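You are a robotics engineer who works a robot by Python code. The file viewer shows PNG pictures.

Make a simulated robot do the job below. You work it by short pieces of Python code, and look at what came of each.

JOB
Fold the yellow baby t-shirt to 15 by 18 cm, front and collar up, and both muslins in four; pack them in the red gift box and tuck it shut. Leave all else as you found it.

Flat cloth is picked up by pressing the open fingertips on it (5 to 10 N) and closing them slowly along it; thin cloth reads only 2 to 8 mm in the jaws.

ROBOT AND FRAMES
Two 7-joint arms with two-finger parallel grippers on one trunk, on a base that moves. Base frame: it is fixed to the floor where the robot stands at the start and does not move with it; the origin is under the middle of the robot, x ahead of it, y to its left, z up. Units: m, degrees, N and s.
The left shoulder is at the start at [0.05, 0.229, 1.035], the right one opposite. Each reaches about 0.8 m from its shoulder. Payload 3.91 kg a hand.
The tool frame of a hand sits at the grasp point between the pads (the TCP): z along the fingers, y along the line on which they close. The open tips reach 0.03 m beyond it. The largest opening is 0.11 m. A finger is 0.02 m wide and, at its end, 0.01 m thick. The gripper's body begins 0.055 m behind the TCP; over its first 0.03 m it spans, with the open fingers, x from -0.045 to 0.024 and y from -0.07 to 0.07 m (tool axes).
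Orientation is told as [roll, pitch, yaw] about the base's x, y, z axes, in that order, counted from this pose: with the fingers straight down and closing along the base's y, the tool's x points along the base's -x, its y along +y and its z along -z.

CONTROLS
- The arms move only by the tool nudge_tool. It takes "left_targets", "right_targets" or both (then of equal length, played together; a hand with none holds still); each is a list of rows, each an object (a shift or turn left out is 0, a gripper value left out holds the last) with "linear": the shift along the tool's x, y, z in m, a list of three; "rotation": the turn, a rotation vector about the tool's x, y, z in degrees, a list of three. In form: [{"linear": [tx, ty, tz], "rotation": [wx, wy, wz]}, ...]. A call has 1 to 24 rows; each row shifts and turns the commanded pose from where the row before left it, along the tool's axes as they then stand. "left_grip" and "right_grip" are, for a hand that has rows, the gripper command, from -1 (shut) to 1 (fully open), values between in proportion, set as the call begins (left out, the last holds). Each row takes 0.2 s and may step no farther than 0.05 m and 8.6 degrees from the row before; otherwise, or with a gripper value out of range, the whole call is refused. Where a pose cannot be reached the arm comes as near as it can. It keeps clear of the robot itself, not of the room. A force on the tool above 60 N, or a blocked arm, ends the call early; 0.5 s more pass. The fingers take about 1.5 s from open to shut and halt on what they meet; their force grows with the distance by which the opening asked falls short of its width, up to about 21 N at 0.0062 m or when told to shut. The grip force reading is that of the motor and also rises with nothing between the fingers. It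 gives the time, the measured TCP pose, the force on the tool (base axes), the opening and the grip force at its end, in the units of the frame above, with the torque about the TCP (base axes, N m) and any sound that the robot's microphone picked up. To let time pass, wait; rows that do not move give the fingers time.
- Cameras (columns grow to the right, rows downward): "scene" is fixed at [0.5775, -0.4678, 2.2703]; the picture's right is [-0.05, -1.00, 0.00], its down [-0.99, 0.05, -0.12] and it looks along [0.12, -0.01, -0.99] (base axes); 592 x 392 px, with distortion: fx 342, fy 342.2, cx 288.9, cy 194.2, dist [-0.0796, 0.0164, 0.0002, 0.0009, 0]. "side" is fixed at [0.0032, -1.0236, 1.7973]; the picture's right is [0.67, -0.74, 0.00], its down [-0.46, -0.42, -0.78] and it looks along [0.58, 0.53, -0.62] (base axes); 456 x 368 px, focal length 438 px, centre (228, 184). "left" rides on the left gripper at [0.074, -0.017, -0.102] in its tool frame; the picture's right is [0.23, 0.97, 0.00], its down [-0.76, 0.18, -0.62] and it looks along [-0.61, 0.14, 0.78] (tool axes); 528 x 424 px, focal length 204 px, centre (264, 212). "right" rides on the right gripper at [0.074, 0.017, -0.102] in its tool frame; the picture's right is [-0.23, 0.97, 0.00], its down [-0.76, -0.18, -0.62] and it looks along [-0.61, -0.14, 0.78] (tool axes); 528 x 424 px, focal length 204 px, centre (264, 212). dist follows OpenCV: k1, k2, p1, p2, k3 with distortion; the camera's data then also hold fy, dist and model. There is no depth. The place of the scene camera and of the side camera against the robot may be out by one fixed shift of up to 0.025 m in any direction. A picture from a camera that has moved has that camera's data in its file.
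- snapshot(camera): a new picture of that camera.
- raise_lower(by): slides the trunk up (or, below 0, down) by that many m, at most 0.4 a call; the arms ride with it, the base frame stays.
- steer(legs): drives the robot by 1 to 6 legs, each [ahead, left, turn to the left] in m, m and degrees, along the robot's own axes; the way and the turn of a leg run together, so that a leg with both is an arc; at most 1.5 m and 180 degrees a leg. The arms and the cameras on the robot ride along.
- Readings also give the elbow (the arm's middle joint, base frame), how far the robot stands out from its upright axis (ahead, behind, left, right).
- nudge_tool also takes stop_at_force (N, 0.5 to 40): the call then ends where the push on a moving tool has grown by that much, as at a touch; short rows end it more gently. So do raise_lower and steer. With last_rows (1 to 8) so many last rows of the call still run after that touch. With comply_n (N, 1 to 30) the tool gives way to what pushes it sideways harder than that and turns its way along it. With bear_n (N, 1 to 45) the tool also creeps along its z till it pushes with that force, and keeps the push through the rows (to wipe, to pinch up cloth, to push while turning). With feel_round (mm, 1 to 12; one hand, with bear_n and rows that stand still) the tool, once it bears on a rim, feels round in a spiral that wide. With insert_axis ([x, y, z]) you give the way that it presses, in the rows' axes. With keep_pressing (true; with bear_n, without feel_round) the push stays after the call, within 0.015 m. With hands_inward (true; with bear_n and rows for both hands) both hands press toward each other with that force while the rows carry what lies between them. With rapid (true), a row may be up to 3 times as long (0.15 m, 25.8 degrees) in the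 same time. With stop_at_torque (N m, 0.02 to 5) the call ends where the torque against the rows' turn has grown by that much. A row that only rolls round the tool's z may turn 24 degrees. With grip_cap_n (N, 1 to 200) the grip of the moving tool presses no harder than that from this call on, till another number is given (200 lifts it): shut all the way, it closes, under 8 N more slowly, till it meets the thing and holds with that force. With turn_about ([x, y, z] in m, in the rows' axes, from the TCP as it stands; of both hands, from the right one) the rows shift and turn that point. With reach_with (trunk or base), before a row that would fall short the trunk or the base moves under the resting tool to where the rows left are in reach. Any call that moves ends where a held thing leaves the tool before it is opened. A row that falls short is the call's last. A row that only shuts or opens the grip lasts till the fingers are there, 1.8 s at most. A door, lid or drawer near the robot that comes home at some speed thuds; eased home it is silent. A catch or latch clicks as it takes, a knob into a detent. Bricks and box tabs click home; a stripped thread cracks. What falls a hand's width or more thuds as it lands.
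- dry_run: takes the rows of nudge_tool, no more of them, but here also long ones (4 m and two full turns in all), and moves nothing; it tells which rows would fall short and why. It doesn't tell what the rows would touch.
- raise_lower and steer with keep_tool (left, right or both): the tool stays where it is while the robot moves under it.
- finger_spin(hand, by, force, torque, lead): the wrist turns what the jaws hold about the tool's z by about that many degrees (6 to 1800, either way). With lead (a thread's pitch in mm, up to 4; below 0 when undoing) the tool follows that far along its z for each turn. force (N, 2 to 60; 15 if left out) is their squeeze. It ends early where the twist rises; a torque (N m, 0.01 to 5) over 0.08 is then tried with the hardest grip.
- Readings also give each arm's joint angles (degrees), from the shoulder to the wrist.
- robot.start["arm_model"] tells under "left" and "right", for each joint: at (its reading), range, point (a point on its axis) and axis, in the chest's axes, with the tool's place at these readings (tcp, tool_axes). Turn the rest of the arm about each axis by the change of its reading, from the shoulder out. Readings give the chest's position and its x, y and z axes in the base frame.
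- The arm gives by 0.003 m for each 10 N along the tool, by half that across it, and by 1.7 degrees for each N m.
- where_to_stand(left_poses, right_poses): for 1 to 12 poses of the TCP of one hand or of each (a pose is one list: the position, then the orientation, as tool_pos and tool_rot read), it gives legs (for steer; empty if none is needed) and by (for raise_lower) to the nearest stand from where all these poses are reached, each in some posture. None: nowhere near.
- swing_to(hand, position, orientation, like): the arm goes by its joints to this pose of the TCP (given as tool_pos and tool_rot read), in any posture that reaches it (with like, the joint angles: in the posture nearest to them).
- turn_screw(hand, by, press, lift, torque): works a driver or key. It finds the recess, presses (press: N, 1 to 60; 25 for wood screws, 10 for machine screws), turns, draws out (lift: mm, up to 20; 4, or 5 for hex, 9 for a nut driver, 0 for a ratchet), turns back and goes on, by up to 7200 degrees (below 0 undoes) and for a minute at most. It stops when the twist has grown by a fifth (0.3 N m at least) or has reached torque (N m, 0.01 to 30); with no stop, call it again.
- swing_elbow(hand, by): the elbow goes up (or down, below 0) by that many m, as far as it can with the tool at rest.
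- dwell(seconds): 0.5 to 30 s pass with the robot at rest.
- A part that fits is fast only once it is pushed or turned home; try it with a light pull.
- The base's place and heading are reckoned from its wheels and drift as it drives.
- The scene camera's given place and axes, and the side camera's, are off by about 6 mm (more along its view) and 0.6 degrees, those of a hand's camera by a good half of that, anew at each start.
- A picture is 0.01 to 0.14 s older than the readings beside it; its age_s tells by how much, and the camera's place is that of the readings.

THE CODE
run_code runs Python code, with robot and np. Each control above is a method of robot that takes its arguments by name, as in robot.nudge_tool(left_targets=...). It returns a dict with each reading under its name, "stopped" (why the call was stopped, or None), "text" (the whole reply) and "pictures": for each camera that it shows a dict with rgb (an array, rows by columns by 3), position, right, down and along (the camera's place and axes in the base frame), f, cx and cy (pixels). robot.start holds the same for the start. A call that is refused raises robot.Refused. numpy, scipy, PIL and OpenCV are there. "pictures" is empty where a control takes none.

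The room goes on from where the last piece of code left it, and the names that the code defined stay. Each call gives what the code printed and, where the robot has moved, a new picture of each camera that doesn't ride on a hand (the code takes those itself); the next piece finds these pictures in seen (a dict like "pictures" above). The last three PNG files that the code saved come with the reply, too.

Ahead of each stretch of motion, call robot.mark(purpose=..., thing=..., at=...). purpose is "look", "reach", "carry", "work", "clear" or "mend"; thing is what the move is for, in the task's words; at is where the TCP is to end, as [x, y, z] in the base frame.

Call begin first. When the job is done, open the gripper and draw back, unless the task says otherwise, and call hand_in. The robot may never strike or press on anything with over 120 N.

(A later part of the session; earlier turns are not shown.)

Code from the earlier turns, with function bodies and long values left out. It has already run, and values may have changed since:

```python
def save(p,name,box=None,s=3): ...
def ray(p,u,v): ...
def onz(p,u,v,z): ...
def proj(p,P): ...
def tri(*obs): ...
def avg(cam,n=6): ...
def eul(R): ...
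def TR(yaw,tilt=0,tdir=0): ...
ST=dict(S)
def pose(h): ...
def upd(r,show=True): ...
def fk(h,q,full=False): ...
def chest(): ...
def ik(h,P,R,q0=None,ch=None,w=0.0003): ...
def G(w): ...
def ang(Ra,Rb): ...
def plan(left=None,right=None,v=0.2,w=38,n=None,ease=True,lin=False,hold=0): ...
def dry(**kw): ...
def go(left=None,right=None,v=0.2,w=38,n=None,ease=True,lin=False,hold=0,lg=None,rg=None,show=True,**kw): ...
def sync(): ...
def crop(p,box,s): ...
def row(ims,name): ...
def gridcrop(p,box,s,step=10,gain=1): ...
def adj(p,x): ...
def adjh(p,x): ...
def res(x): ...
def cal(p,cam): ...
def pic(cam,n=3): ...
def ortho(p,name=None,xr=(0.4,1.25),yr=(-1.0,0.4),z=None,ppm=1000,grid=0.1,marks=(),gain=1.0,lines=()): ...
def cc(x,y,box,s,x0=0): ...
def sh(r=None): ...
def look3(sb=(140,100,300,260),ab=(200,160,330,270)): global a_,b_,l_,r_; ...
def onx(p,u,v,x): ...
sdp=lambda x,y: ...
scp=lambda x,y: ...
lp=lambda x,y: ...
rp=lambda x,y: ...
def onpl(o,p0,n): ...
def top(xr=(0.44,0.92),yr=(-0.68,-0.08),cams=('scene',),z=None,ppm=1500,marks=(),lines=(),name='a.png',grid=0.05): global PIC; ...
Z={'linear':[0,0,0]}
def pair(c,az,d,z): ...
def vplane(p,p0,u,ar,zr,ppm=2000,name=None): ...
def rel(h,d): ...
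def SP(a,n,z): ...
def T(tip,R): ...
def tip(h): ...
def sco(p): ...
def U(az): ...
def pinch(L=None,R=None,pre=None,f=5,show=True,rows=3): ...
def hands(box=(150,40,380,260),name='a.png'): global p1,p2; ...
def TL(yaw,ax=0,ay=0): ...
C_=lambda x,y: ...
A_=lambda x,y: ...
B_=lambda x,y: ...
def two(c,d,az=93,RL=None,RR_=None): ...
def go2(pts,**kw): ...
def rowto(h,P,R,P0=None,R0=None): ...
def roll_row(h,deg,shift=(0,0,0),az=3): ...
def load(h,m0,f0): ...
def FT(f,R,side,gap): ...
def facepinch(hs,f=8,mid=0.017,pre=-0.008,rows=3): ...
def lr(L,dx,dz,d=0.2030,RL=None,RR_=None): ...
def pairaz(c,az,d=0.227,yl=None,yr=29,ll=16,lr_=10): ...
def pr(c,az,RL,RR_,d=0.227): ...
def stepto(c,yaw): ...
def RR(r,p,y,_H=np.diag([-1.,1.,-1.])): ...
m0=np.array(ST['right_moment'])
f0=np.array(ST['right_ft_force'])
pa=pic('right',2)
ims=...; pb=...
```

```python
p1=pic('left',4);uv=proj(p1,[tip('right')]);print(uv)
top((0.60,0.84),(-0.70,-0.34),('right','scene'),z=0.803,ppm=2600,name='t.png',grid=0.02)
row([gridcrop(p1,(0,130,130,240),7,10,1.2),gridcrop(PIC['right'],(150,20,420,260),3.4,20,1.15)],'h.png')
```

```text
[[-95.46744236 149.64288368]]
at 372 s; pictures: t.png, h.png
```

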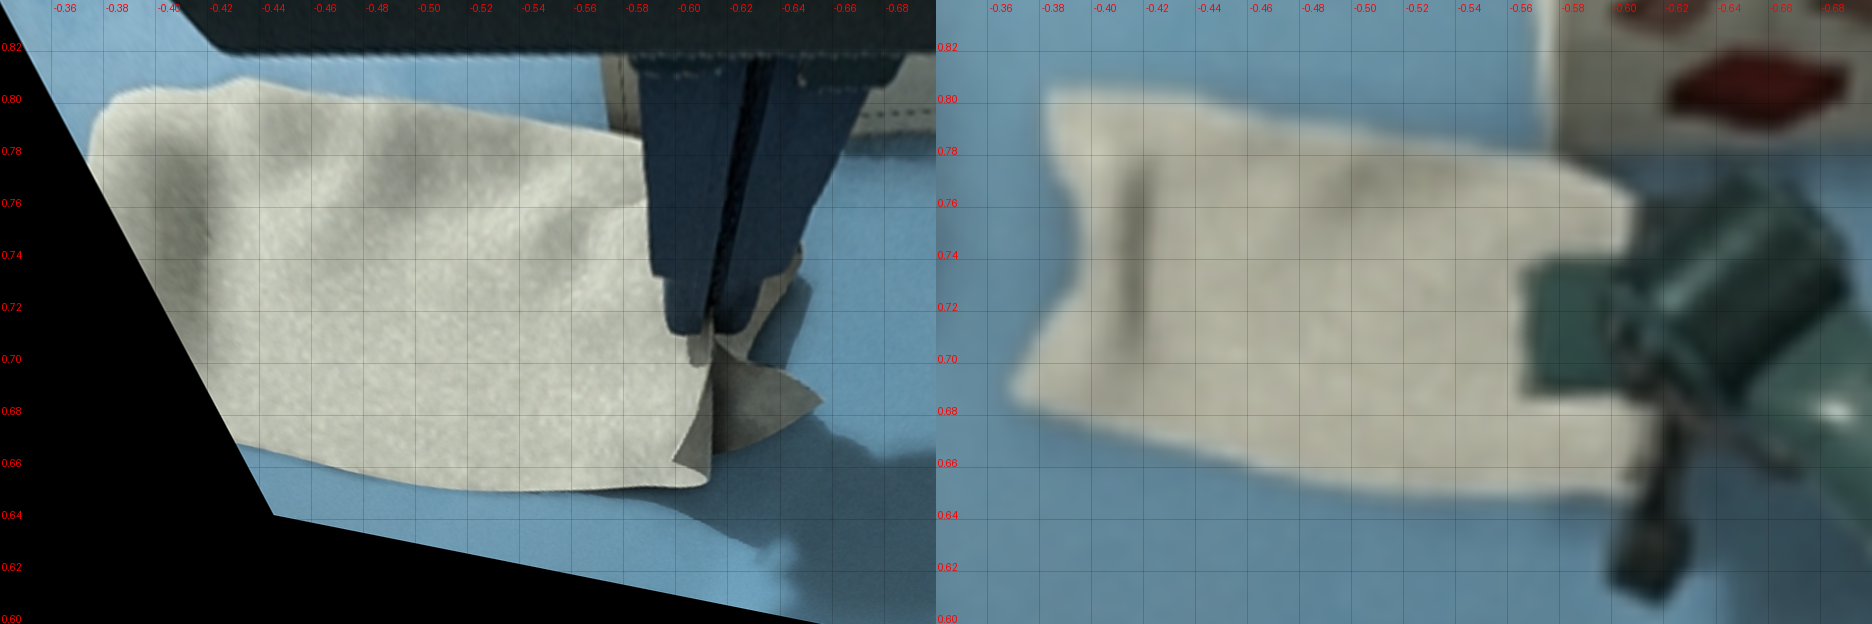

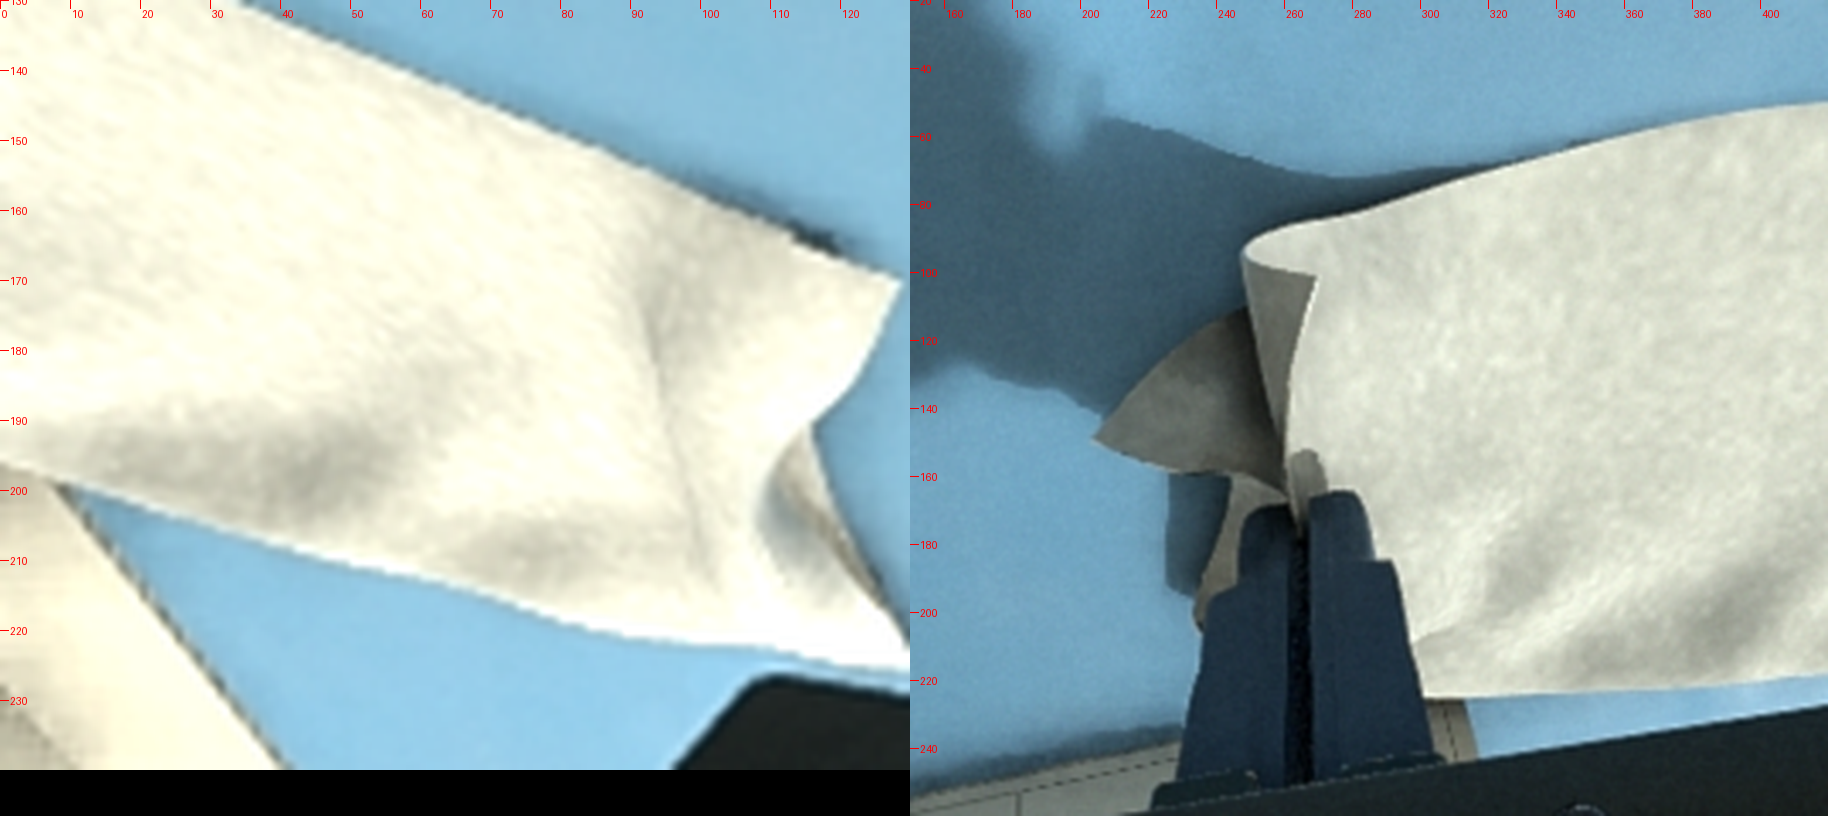

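```python
sync()
a=dict(right=[T((0.707,-0.575,0.877),TL(1,0,3)),T((0.717,-0.52,0.896),TL(-1,0,8)),T((0.727,-0.47,0.882),TL(-3,0,11))])
d=dry(**a)
if 'every row' in d['text']:
    r=go(**a,v=0.09);print(tip('right'))
    p1=pic('left',3);p2=pic('right',3)
    row([gridcrop(p2,(150,40,380,260),4,20,1.15),gridcrop(p1,(0,130,150,250),6.5,10,1.0)],'h.png')
    row([ortho(pic('scene',4),None,(0.60,0.84),(-0.66,-0.34),0.803,2600,0.02,()),gridcrop(pic('side',4),(210,200,320,300),7,10,1.1)],'t.png')
```

```text
dry 6 rows: every row is in reach
t 374.7 stop None
  left [0.5783, -0.1899, 0.9508] [-1.9, -1.8, 0.4] F [-0.1, 0.1, 0.1] gap 0.05 gf 0.1 q [100, 34, -110, 128, 86, -72, 92] el [0.56 0.1  1.23]
  right [0.727, -0.465, 0.911] [-11.0, -0.4, -2.9] F [-0.1, 0.1, -0.1] gap 0.0022 gf 21.0 q [84, 39, -98, 100, -101, 90, -112] el [ 0.58 -0.69  1.15]
  !! ["right joints allow a turn about the tool's z of: [290.0, -60.0]"]
[ 0.72691572 -0.47072734  0.8815519 ]
at 375 s; pictures: scene, side, h.png, t.png
```

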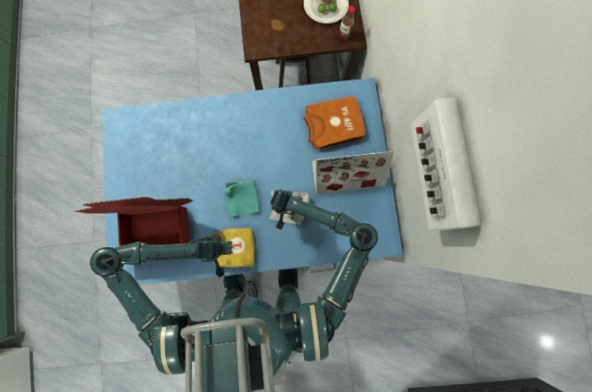

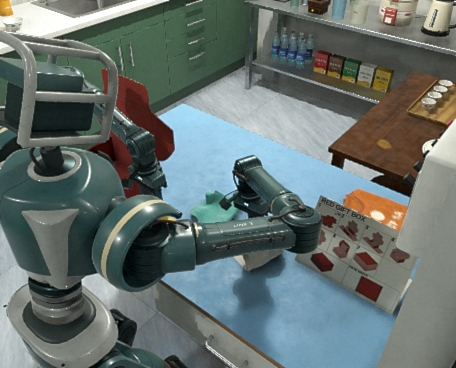

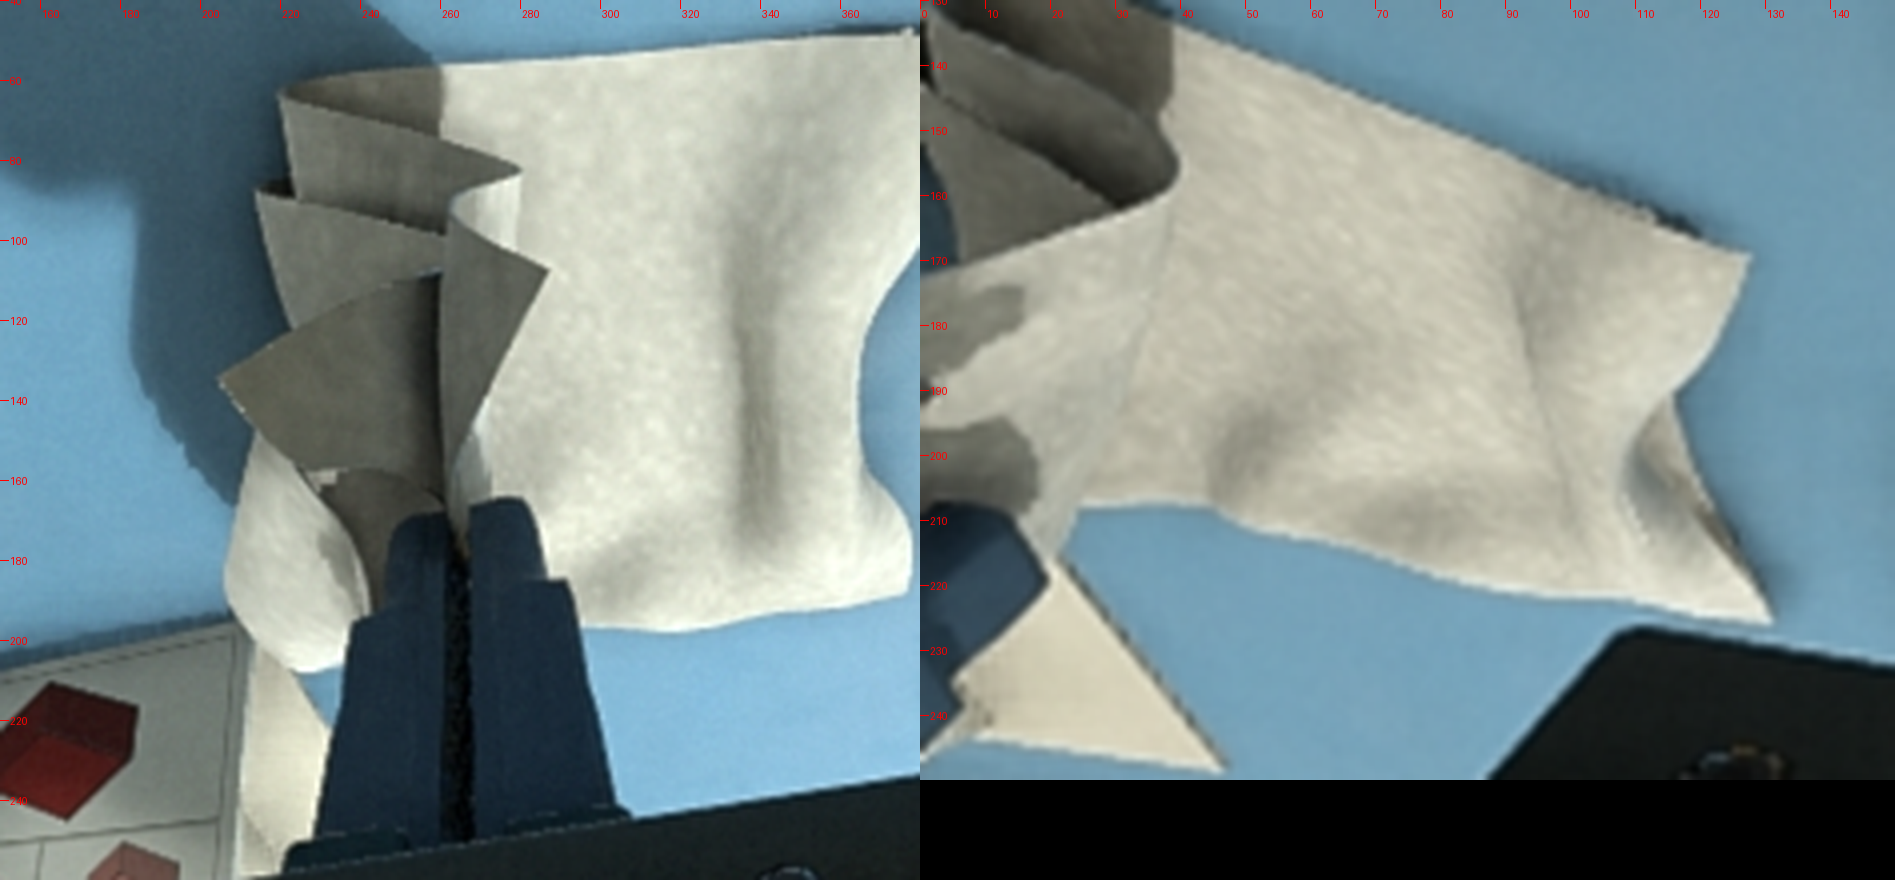

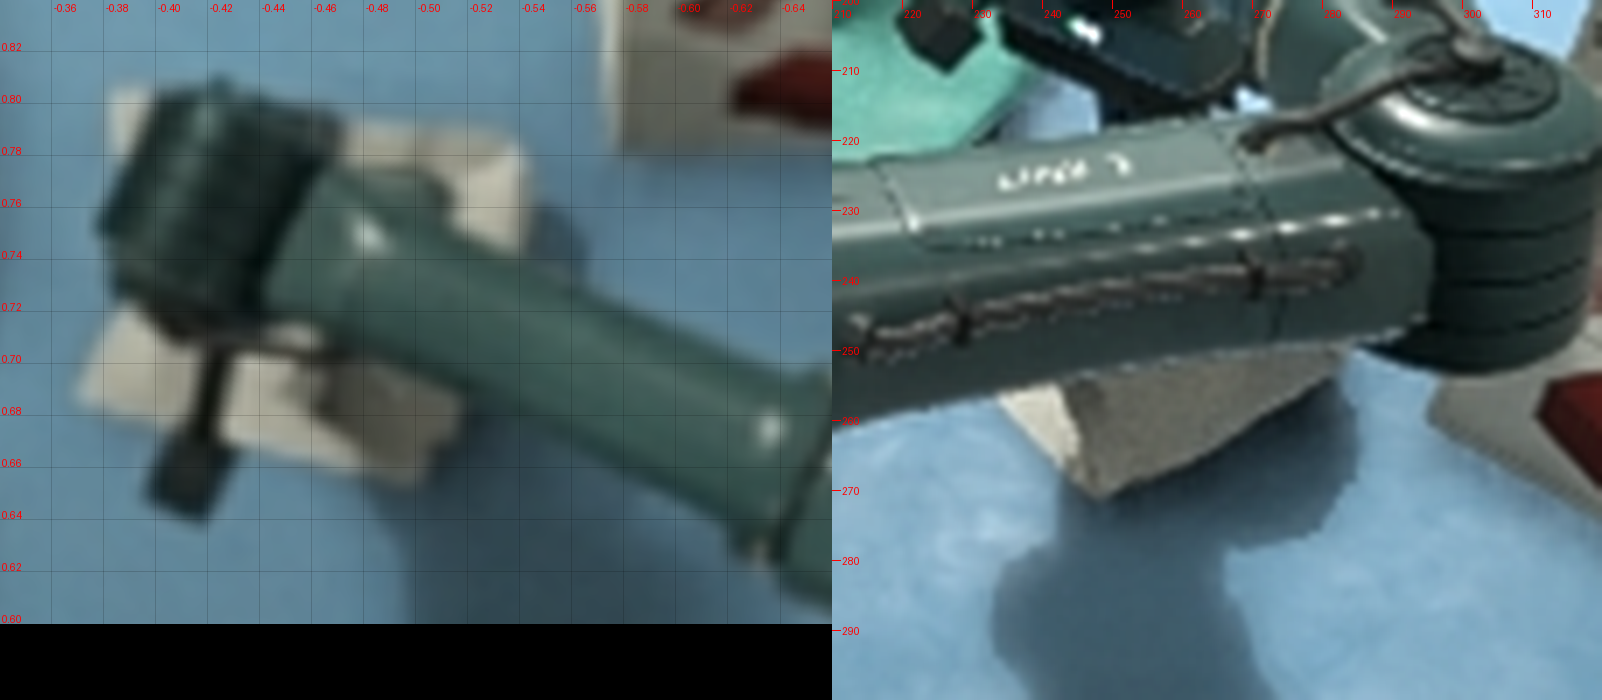

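```python
a=dict(right=[T((0.7345,-0.437,0.852),TL(-6,0,14)),T((0.738,-0.420,0.828),TL(-8,0,17)),T((0.7385,-0.417,0.818),TL(-8,0,18))])
d=dry(**a)
if 'every row' in d['text']:
    r=go(**a,v=0.08);print(tip('right'))
    p1=pic('left',3);p2=pic('right',3)
    row([gridcrop(p2,(90,30,380,260),3.5,20,1.15),gridcrop(p1,(0,125,150,245),6,10,1.0)],'h.png')
    row([ortho(p2,None,(0.62,0.84),(-0.58,-0.34),0.812,3400,0.02,()),gridcrop(pic('side',4),(210,200,320,300),7,10,1.1)],'t.png')
```

```text
dry 4 rows: every row is in reach
t 376.8 stop None
  left [0.5783, -0.1899, 0.9506] [-1.9, -1.8, 0.4] F [-0.1, 0.1, 0.1] gap 0.05 gf 0.0 q [100, 34, -110, 128, 86, -72, 92] el [0.56 0.1  1.22]
  right [0.7387, -0.4075, 0.8464] [-18.0, -2.6, -7.7] F [-0.6, 0.5, 0.1] gap 0.0022 gf 21.0 q [78, 22, -102, 85, -107, 90, -103] el [ 0.61 -0.61  1.12]
  !! ["right joints allow a turn about the tool's z of: [290.0, -70.0]"]
[ 0.73874049 -0.41686034  0.81789768]
at 377 s; pictures: scene, side, h.png, t.png
```

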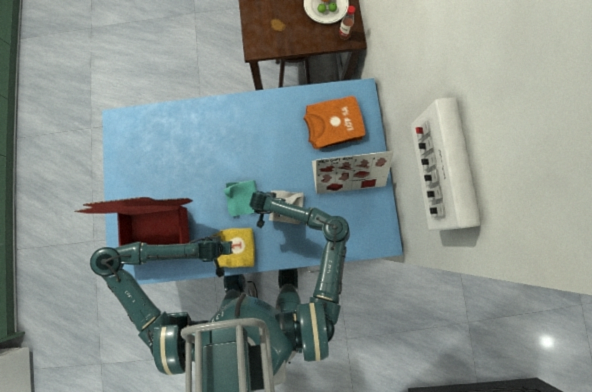

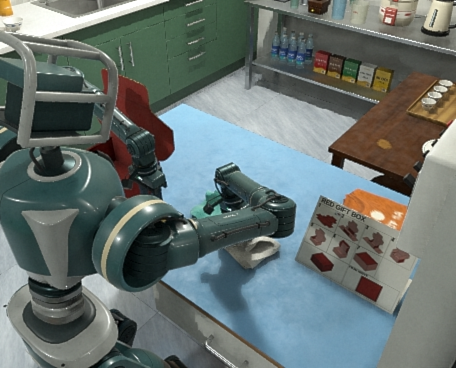

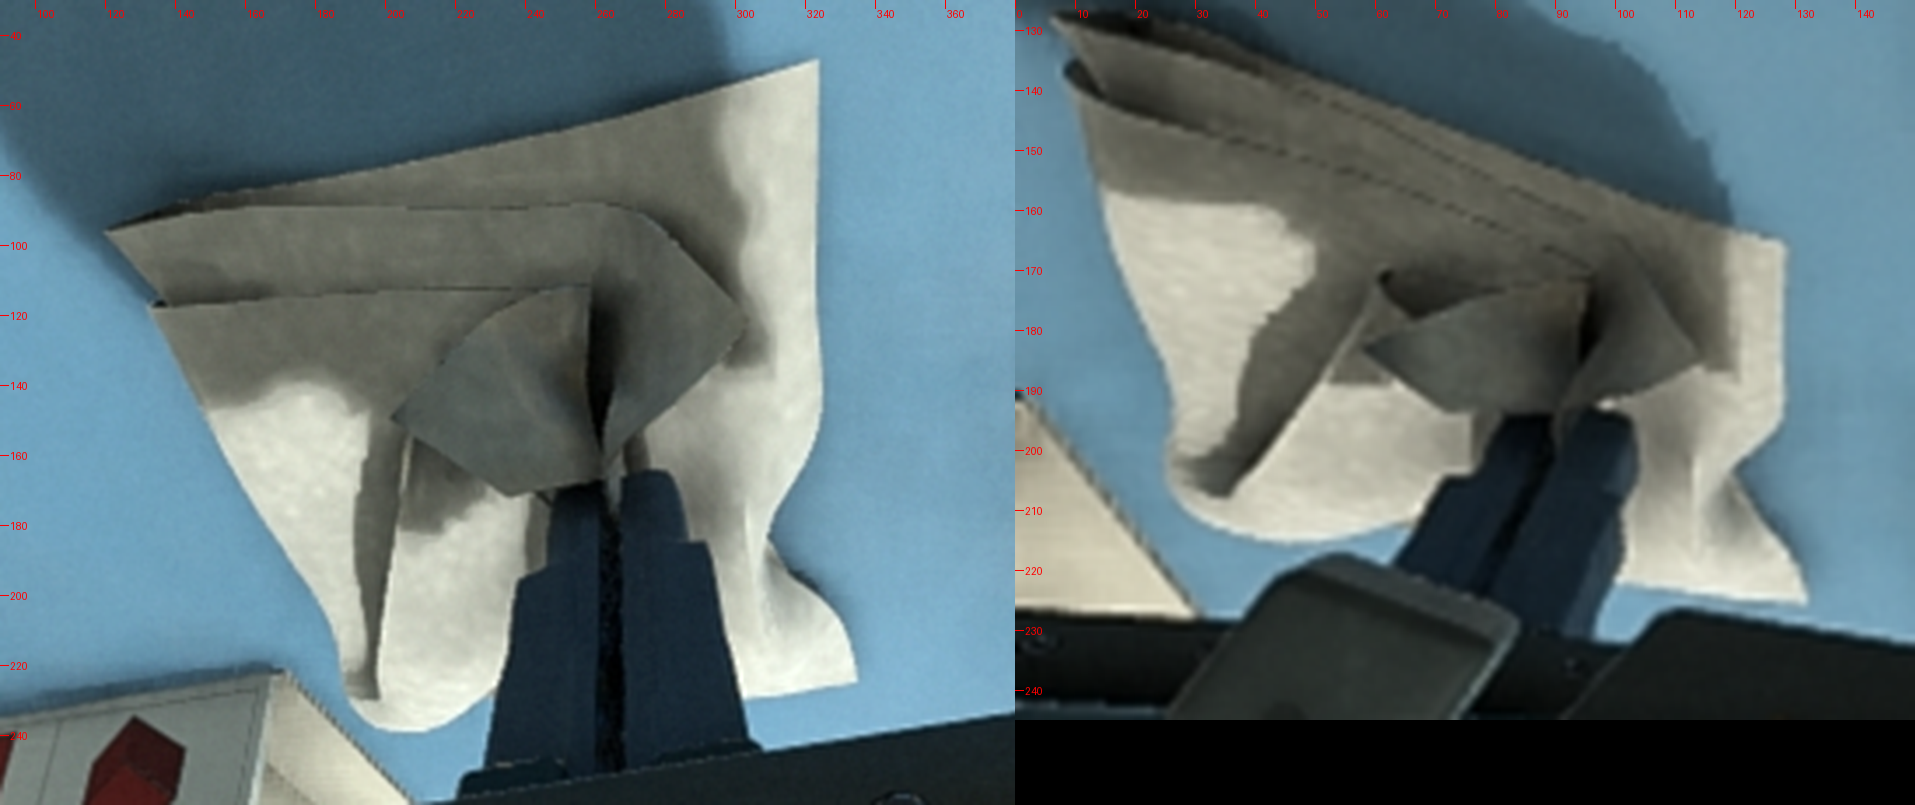

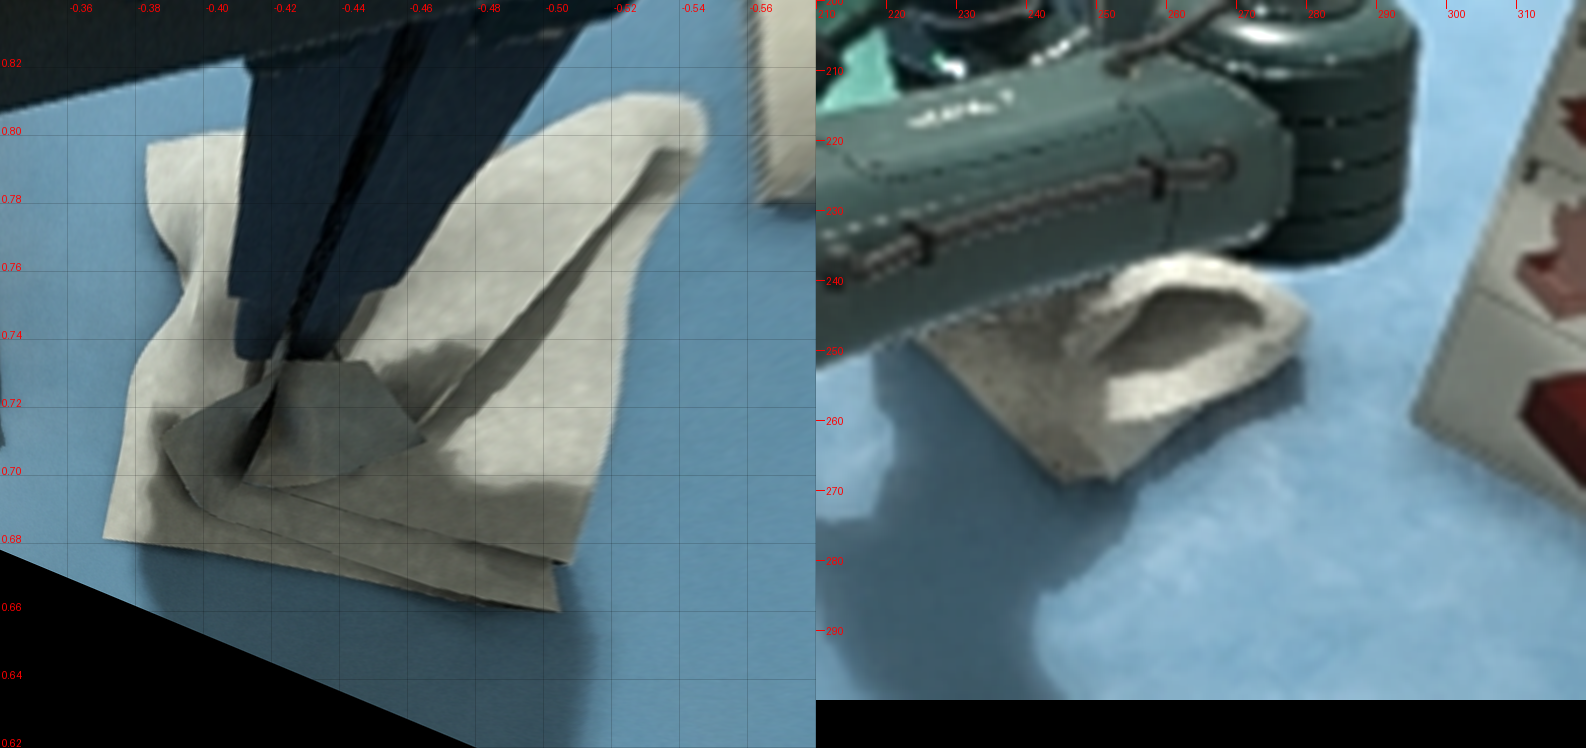

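```python
ps=pic('side',4)
print('near corner outer',tri((p2,201,149),(p1,58,183)))
print('inner near corner',tri((p2,303,122),(p1,114,184)))
print('far end of lifted edge',tri((p2,197,229),(p1,36,207)))
print('near end of lifted edge',tri((p2,207,152),(p1,61,171)))
print('fold near outer',tri((p2,133,118),(p1,9,138)))
print('base near-left',tri((p2,323,47),(p1,128,165)))
print('base far-left',tri((p2,335,224),(p1,132,225)))
for P in [(0.76,-0.483,0.85),tip('right')]: print(proj(ps,P))
row([gridcrop(ps,(225,225,290,280),14,5,1.1),gridcrop(p2,(170,110,290,250),6,10,1.2)],'h.png')
```

```text
near corner outer (array([ 0.6999, -0.4345,  0.8435]), [0.002, 0.002])
inner near corner (array([ 0.7127, -0.3887,  0.8074]), [0.0, 0.0])
far end of lifted edge (array([ 0.7706, -0.4997,  0.8321]), [0.0029, 0.0029])
near end of lifted edge (array([ 0.718 , -0.4716,  0.7978]), [0.0021, 0.0021])
fold near outer (array([ 0.6743, -0.509 ,  0.8079]), [0.0021, 0.0021])
base near-left (array([ 0.6836, -0.372 ,  0.7934]), [0.0008, 0.0008])
base far-left (array([ 0.813 , -0.3871,  0.7945]), [0.0012, 0.0012])
[[266.30536339 237.53157805]]
[[244.3848998  238.30489541]]
at 377 s; pictures: h.png
```

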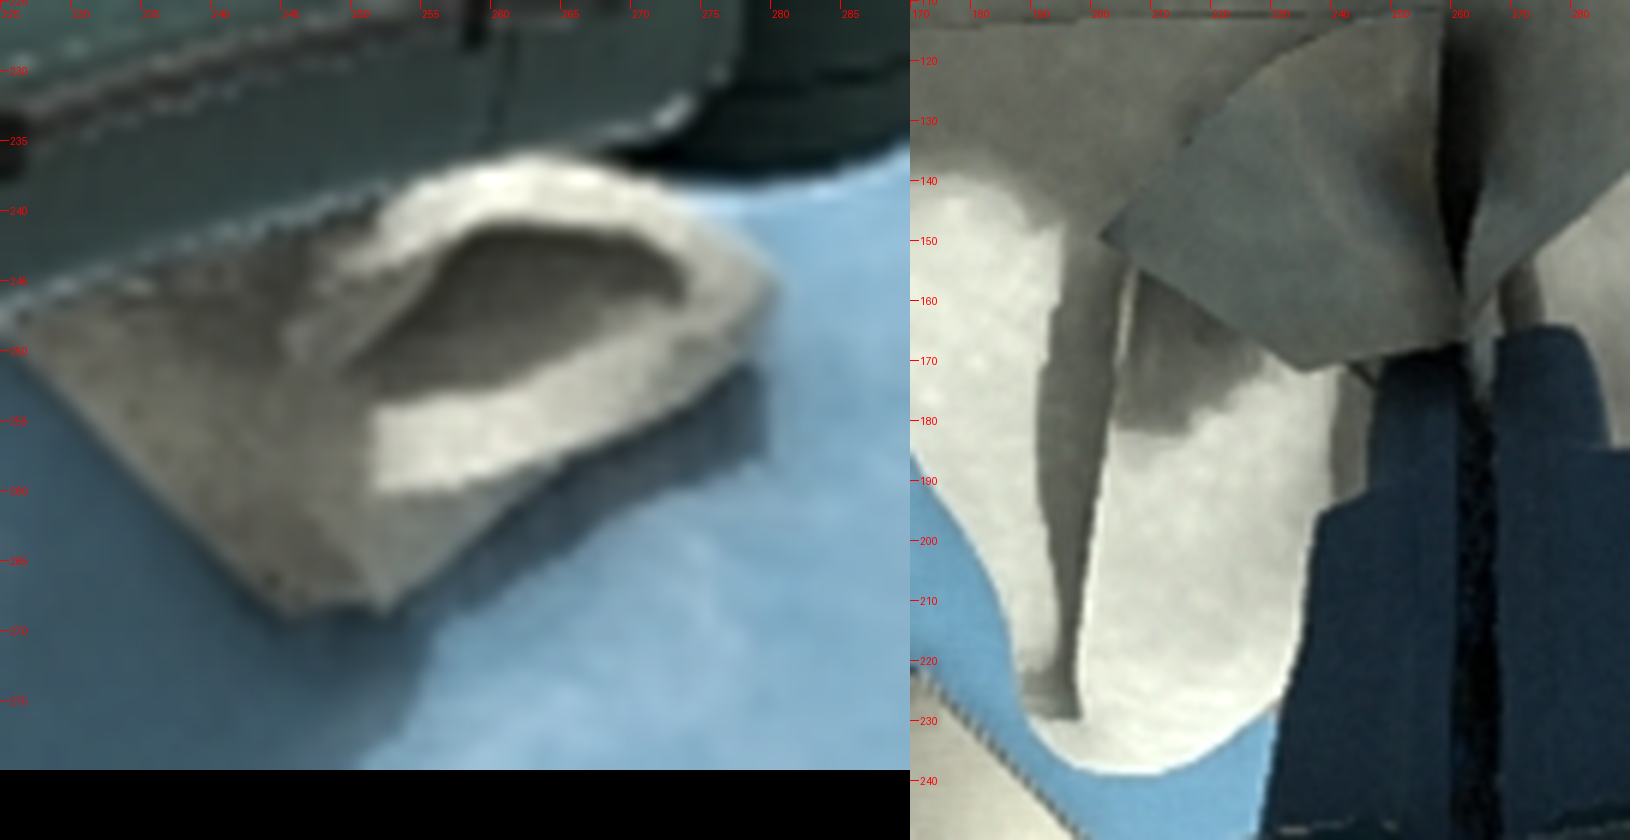

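```python
g=0.028
robot.mark(purpose='work',thing='white muslin, laying its edge flat',at=[0.745,-0.43,0.915])
a=dict(right=[FT((0.740,-0.418,0.819),TL(-8,0,10),-1,g),FT((0.742,-0.400,0.819),TL(-8,0,4),-1,g),FT((0.744,-0.383,0.817),TL(-8,0,-2),-1,g),FT((0.744,-0.380,0.84),TL(-8,0,-3),-1,g),T((0.742,-0.40,0.88),TL(-8,0,-2)),T((0.735,-0.45,0.89),TL(-12,0,0))])
d=dry(**a)
if 'every row' in d['text']:
    go(right=[T((0.7385,-0.415,0.819),TL(-8,0,17))],n=1,hold=2,rg=g,show=False);pa=pic('right',2)
    r=go(**a,v=0.07);print(tip('right'))
    p1=pic('left',3);p2=pic('right',3)
    row([gridcrop(pa,(110,40,350,250),3.6,20,1.15),gridcrop(p1,(0,125,150,245),6,10,1.0)],'h.png')
    row([ortho(p2,None,(0.62,0.84),(-0.58,-0.34),0.812,3400,0.02,()),gridcrop(pic('side',4),(210,200,320,300),7,10,1.1)],'t.png')
```

```text
dry 7 rows: every row is in reach
t 380.6 stop None
  left [0.5783, -0.1897, 0.9506] [-1.9, -1.8, 0.4] F [0.0, 0.2, 0.1] gap 0.05 gf 0.1 q [100, 34, -110, 128, 86, -72, 92] el [0.56 0.1  1.22]
  right [0.7352, -0.4501, 0.9201] [0.1, -0.1, -12.1] F [0.0, 0.1, -0.2] gap 0.0281 gf 0.1 q [81, 42, -91, 100, -98, 84, -107] el [ 0.57 -0.7   1.14]
  !! ["right joints allow a turn about the tool's z of: [280.0, -60.0]"]
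[ 0.73526217 -0.45005978  0.89010009]
at 381 s; pictures: scene, side, h.png, t.png
```

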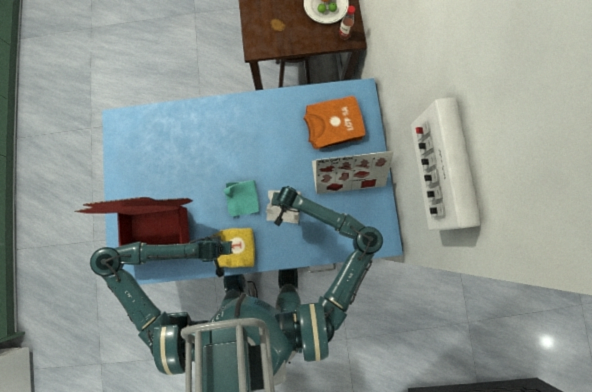

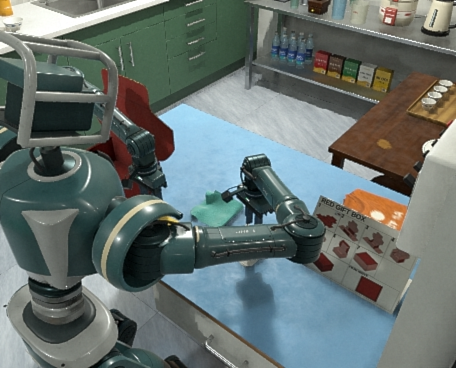

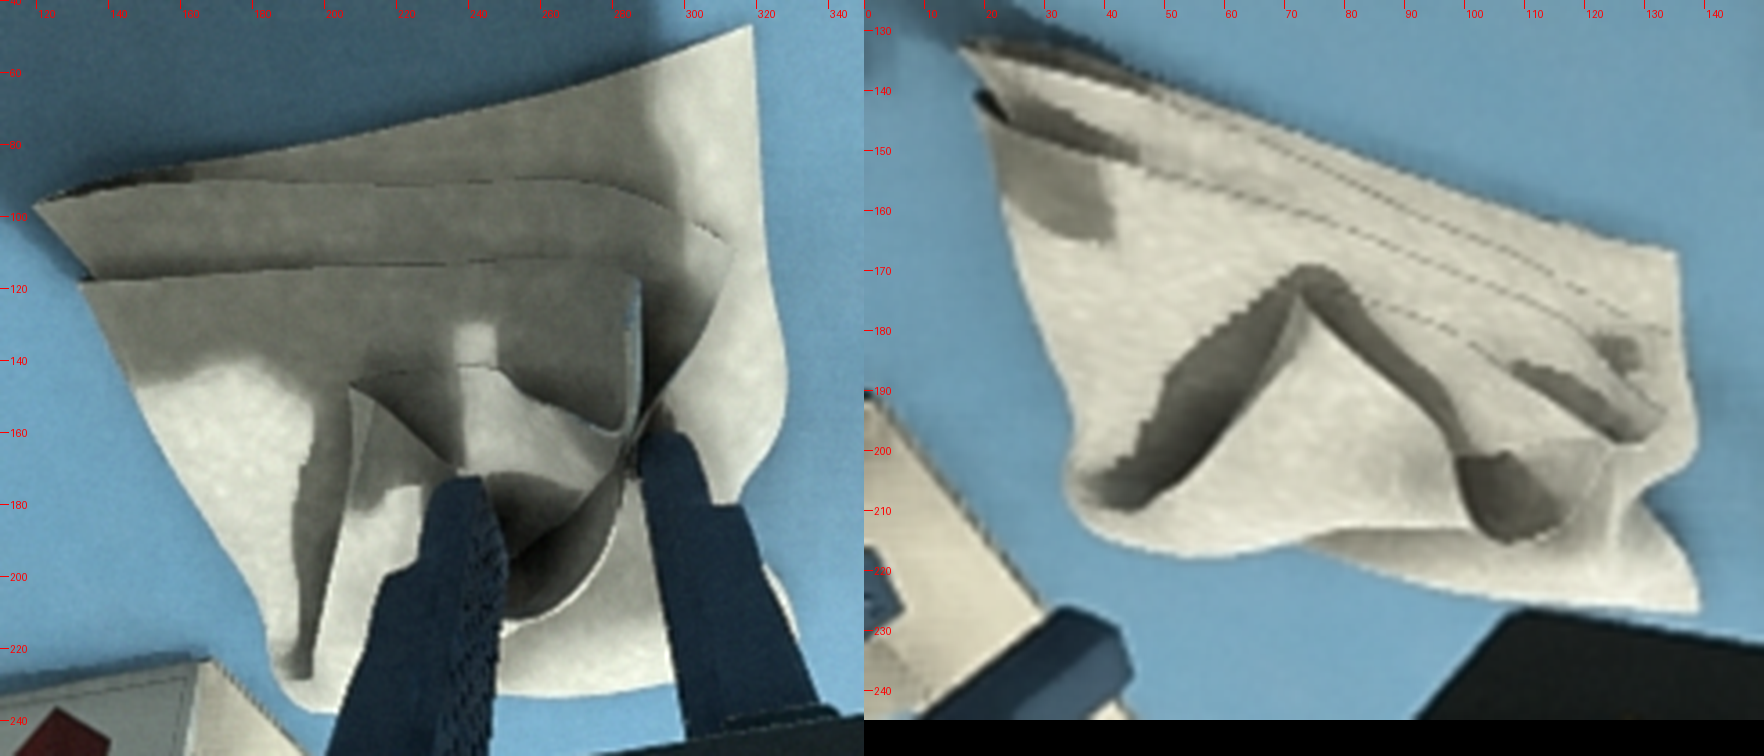

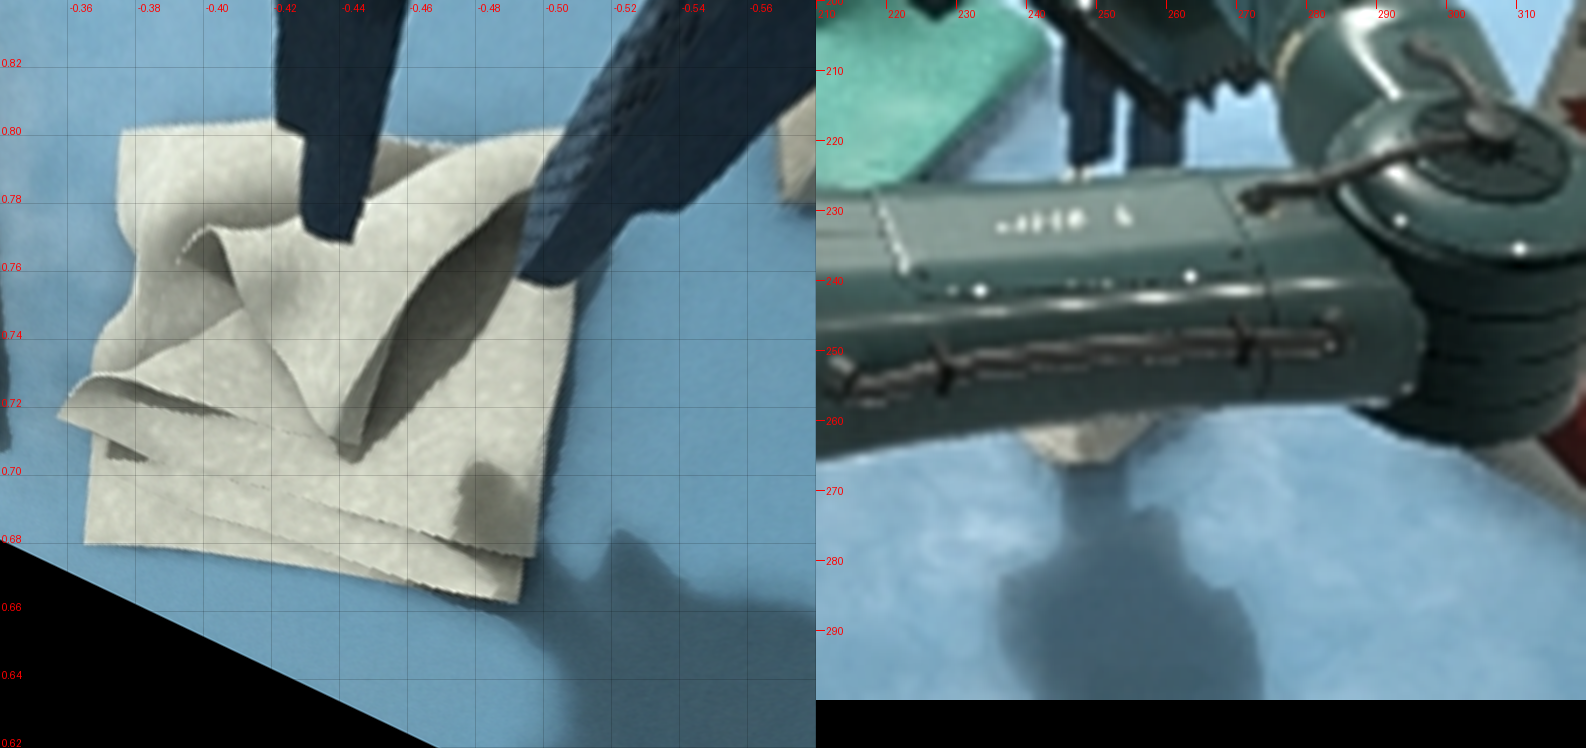

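```python
uvc=None
az=38;Rs=TR(az-90,5,az);g=0.010
pin=np.array([0.703,-0.482,0.0])+U(az)*0.005   # pad edge of the pinning finger
def pinpose(z,g=g): return FT((pin[0],pin[1],z),Rs,-1,g)
print(Rs[:,1],Rs[:,2])
a=dict(right=[T((0.718,-0.476,0.862),TR(-38,3,az)),pinpose(0.832),pinpose(0.812)])
d=dry(right=a['right']+[pinpose(0.806,0.11)])
if 'every row' in d['text']:
    robot.mark(purpose='mend',thing='white muslin, turned-over corner',at=[0.75,-0.445,0.84])
    go(**a,v=0.08,rg=g,show=False)
    upd(robot.nudge_tool(right_targets=[rel('right',[0,0,-0.005])]+[Z]*2,bear_n=4));sync();print(tip('right'))
    p1=pic('left',3);p2=pic('right',3)
    row([gridcrop(p2,(130,40,400,260),3.6,20,1.15),gridcrop(p1,(0,125,150,245),6,10,1.0)],'h.png')
```

```text
[0.78501213 0.6133187  0.08715574] [ 0.06867966  0.05365843 -0.9961947 ]
dry 9 rows: every row is in reach
t 383.4 stop None
  left [0.5781, -0.1897, 0.9508] [-1.9, -1.8, 0.4] F [0.0, 0.2, 0.2] gap 0.05 gf 0.0 q [100, 33, -110, 128, 86, -72, 92] el [0.56 0.1  1.23]
  right [0.7081, -0.4777, 0.8338] [4.7, 0.0, -51.8] F [-0.1, 0.0, 3.9] gap 0.0101 gf 0.3 q [70, 49, -94, 104, -110, 71, -67] el [ 0.54 -0.73  1.11]
  !! ["right joints allow a turn about the tool's z of: [280.0, -110.0]"]
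[ 0.71003176 -0.47617986  0.80390088]
at 384 s; pictures: scene, side, h.png
```

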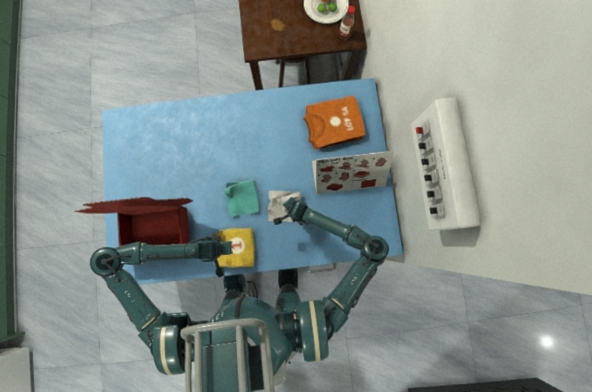

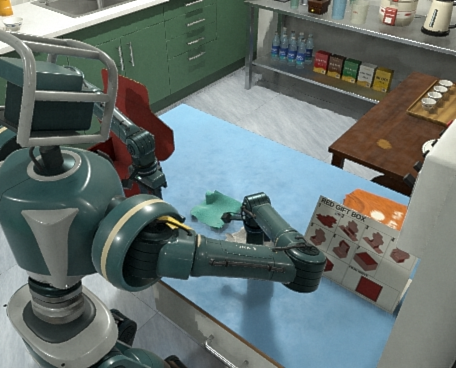

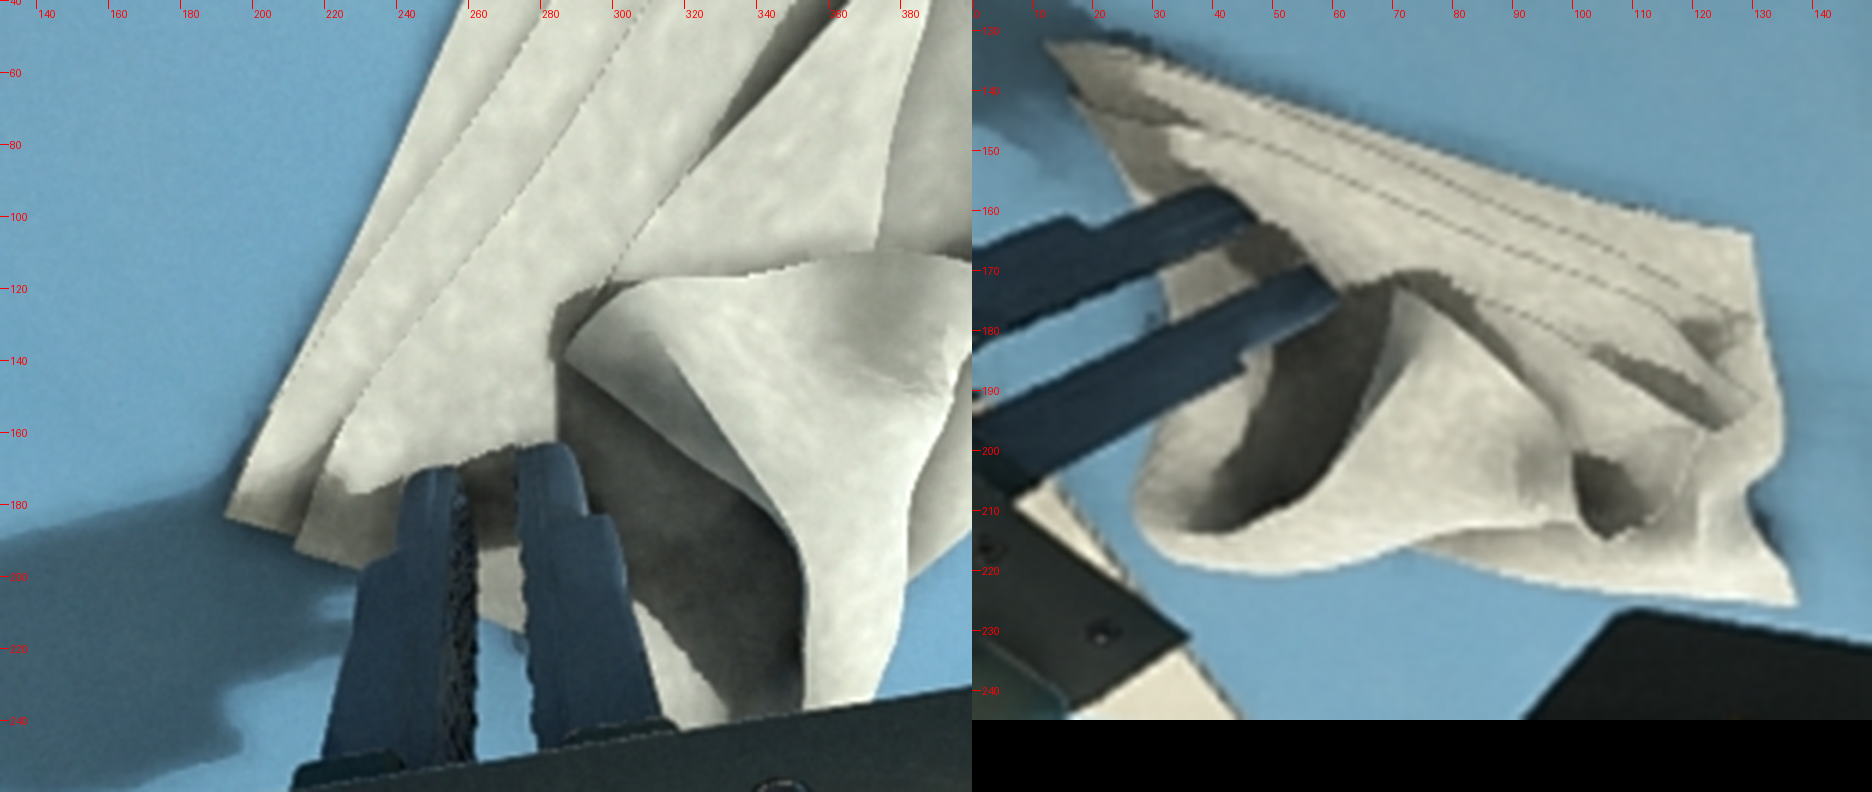

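```python
st=U(az)*0.00715+np.array([0,0,0.00062])
r=upd(robot.nudge_tool(right_targets=[rel('right',st*1.4)]+[rel('right',st)]*5+[rel('right',st*0.6),Z],right_grip=1,bear_n=4));sync();print(tip('right'))
p1=pic('left',3);p2=pic('right',3)
row([gridcrop(p2,(130,10,450,260),3.2,20,1.15),gridcrop(p1,(0,125,170,245),5.2,10,1.0)],'h.png')
row([ortho(p2,None,(0.64,0.86),(-0.56,-0.32),0.812,3400,0.02,()),gridcrop(pic('side',4),(210,200,320,300),7,10,1.1)],'t.png')
```

```text
t 385.3 stop None
  left [0.5781, -0.1898, 0.9506] [-1.9, -1.8, 0.4] F [0.0, 0.2, 0.1] gap 0.05 gf 0.1 q [100, 33, -110, 128, 86, -72, 92] el [0.56 0.1  1.23]
  right [0.747, -0.4469, 0.8379] [4.5, -0.2, -51.7] F [-0.4, -0.3, 2.8] gap 0.1102 gf 0.1 q [71, 40, -92, 94, -108, 72, -69] el [ 0.57 -0.69  1.1 ]
  !! ["right joints allow a turn about the tool's z of: [250.0, -100.0]"]
[ 0.74891189 -0.44552311  0.80799266]
at 385 s; pictures: scene, side, h.png, t.png
```

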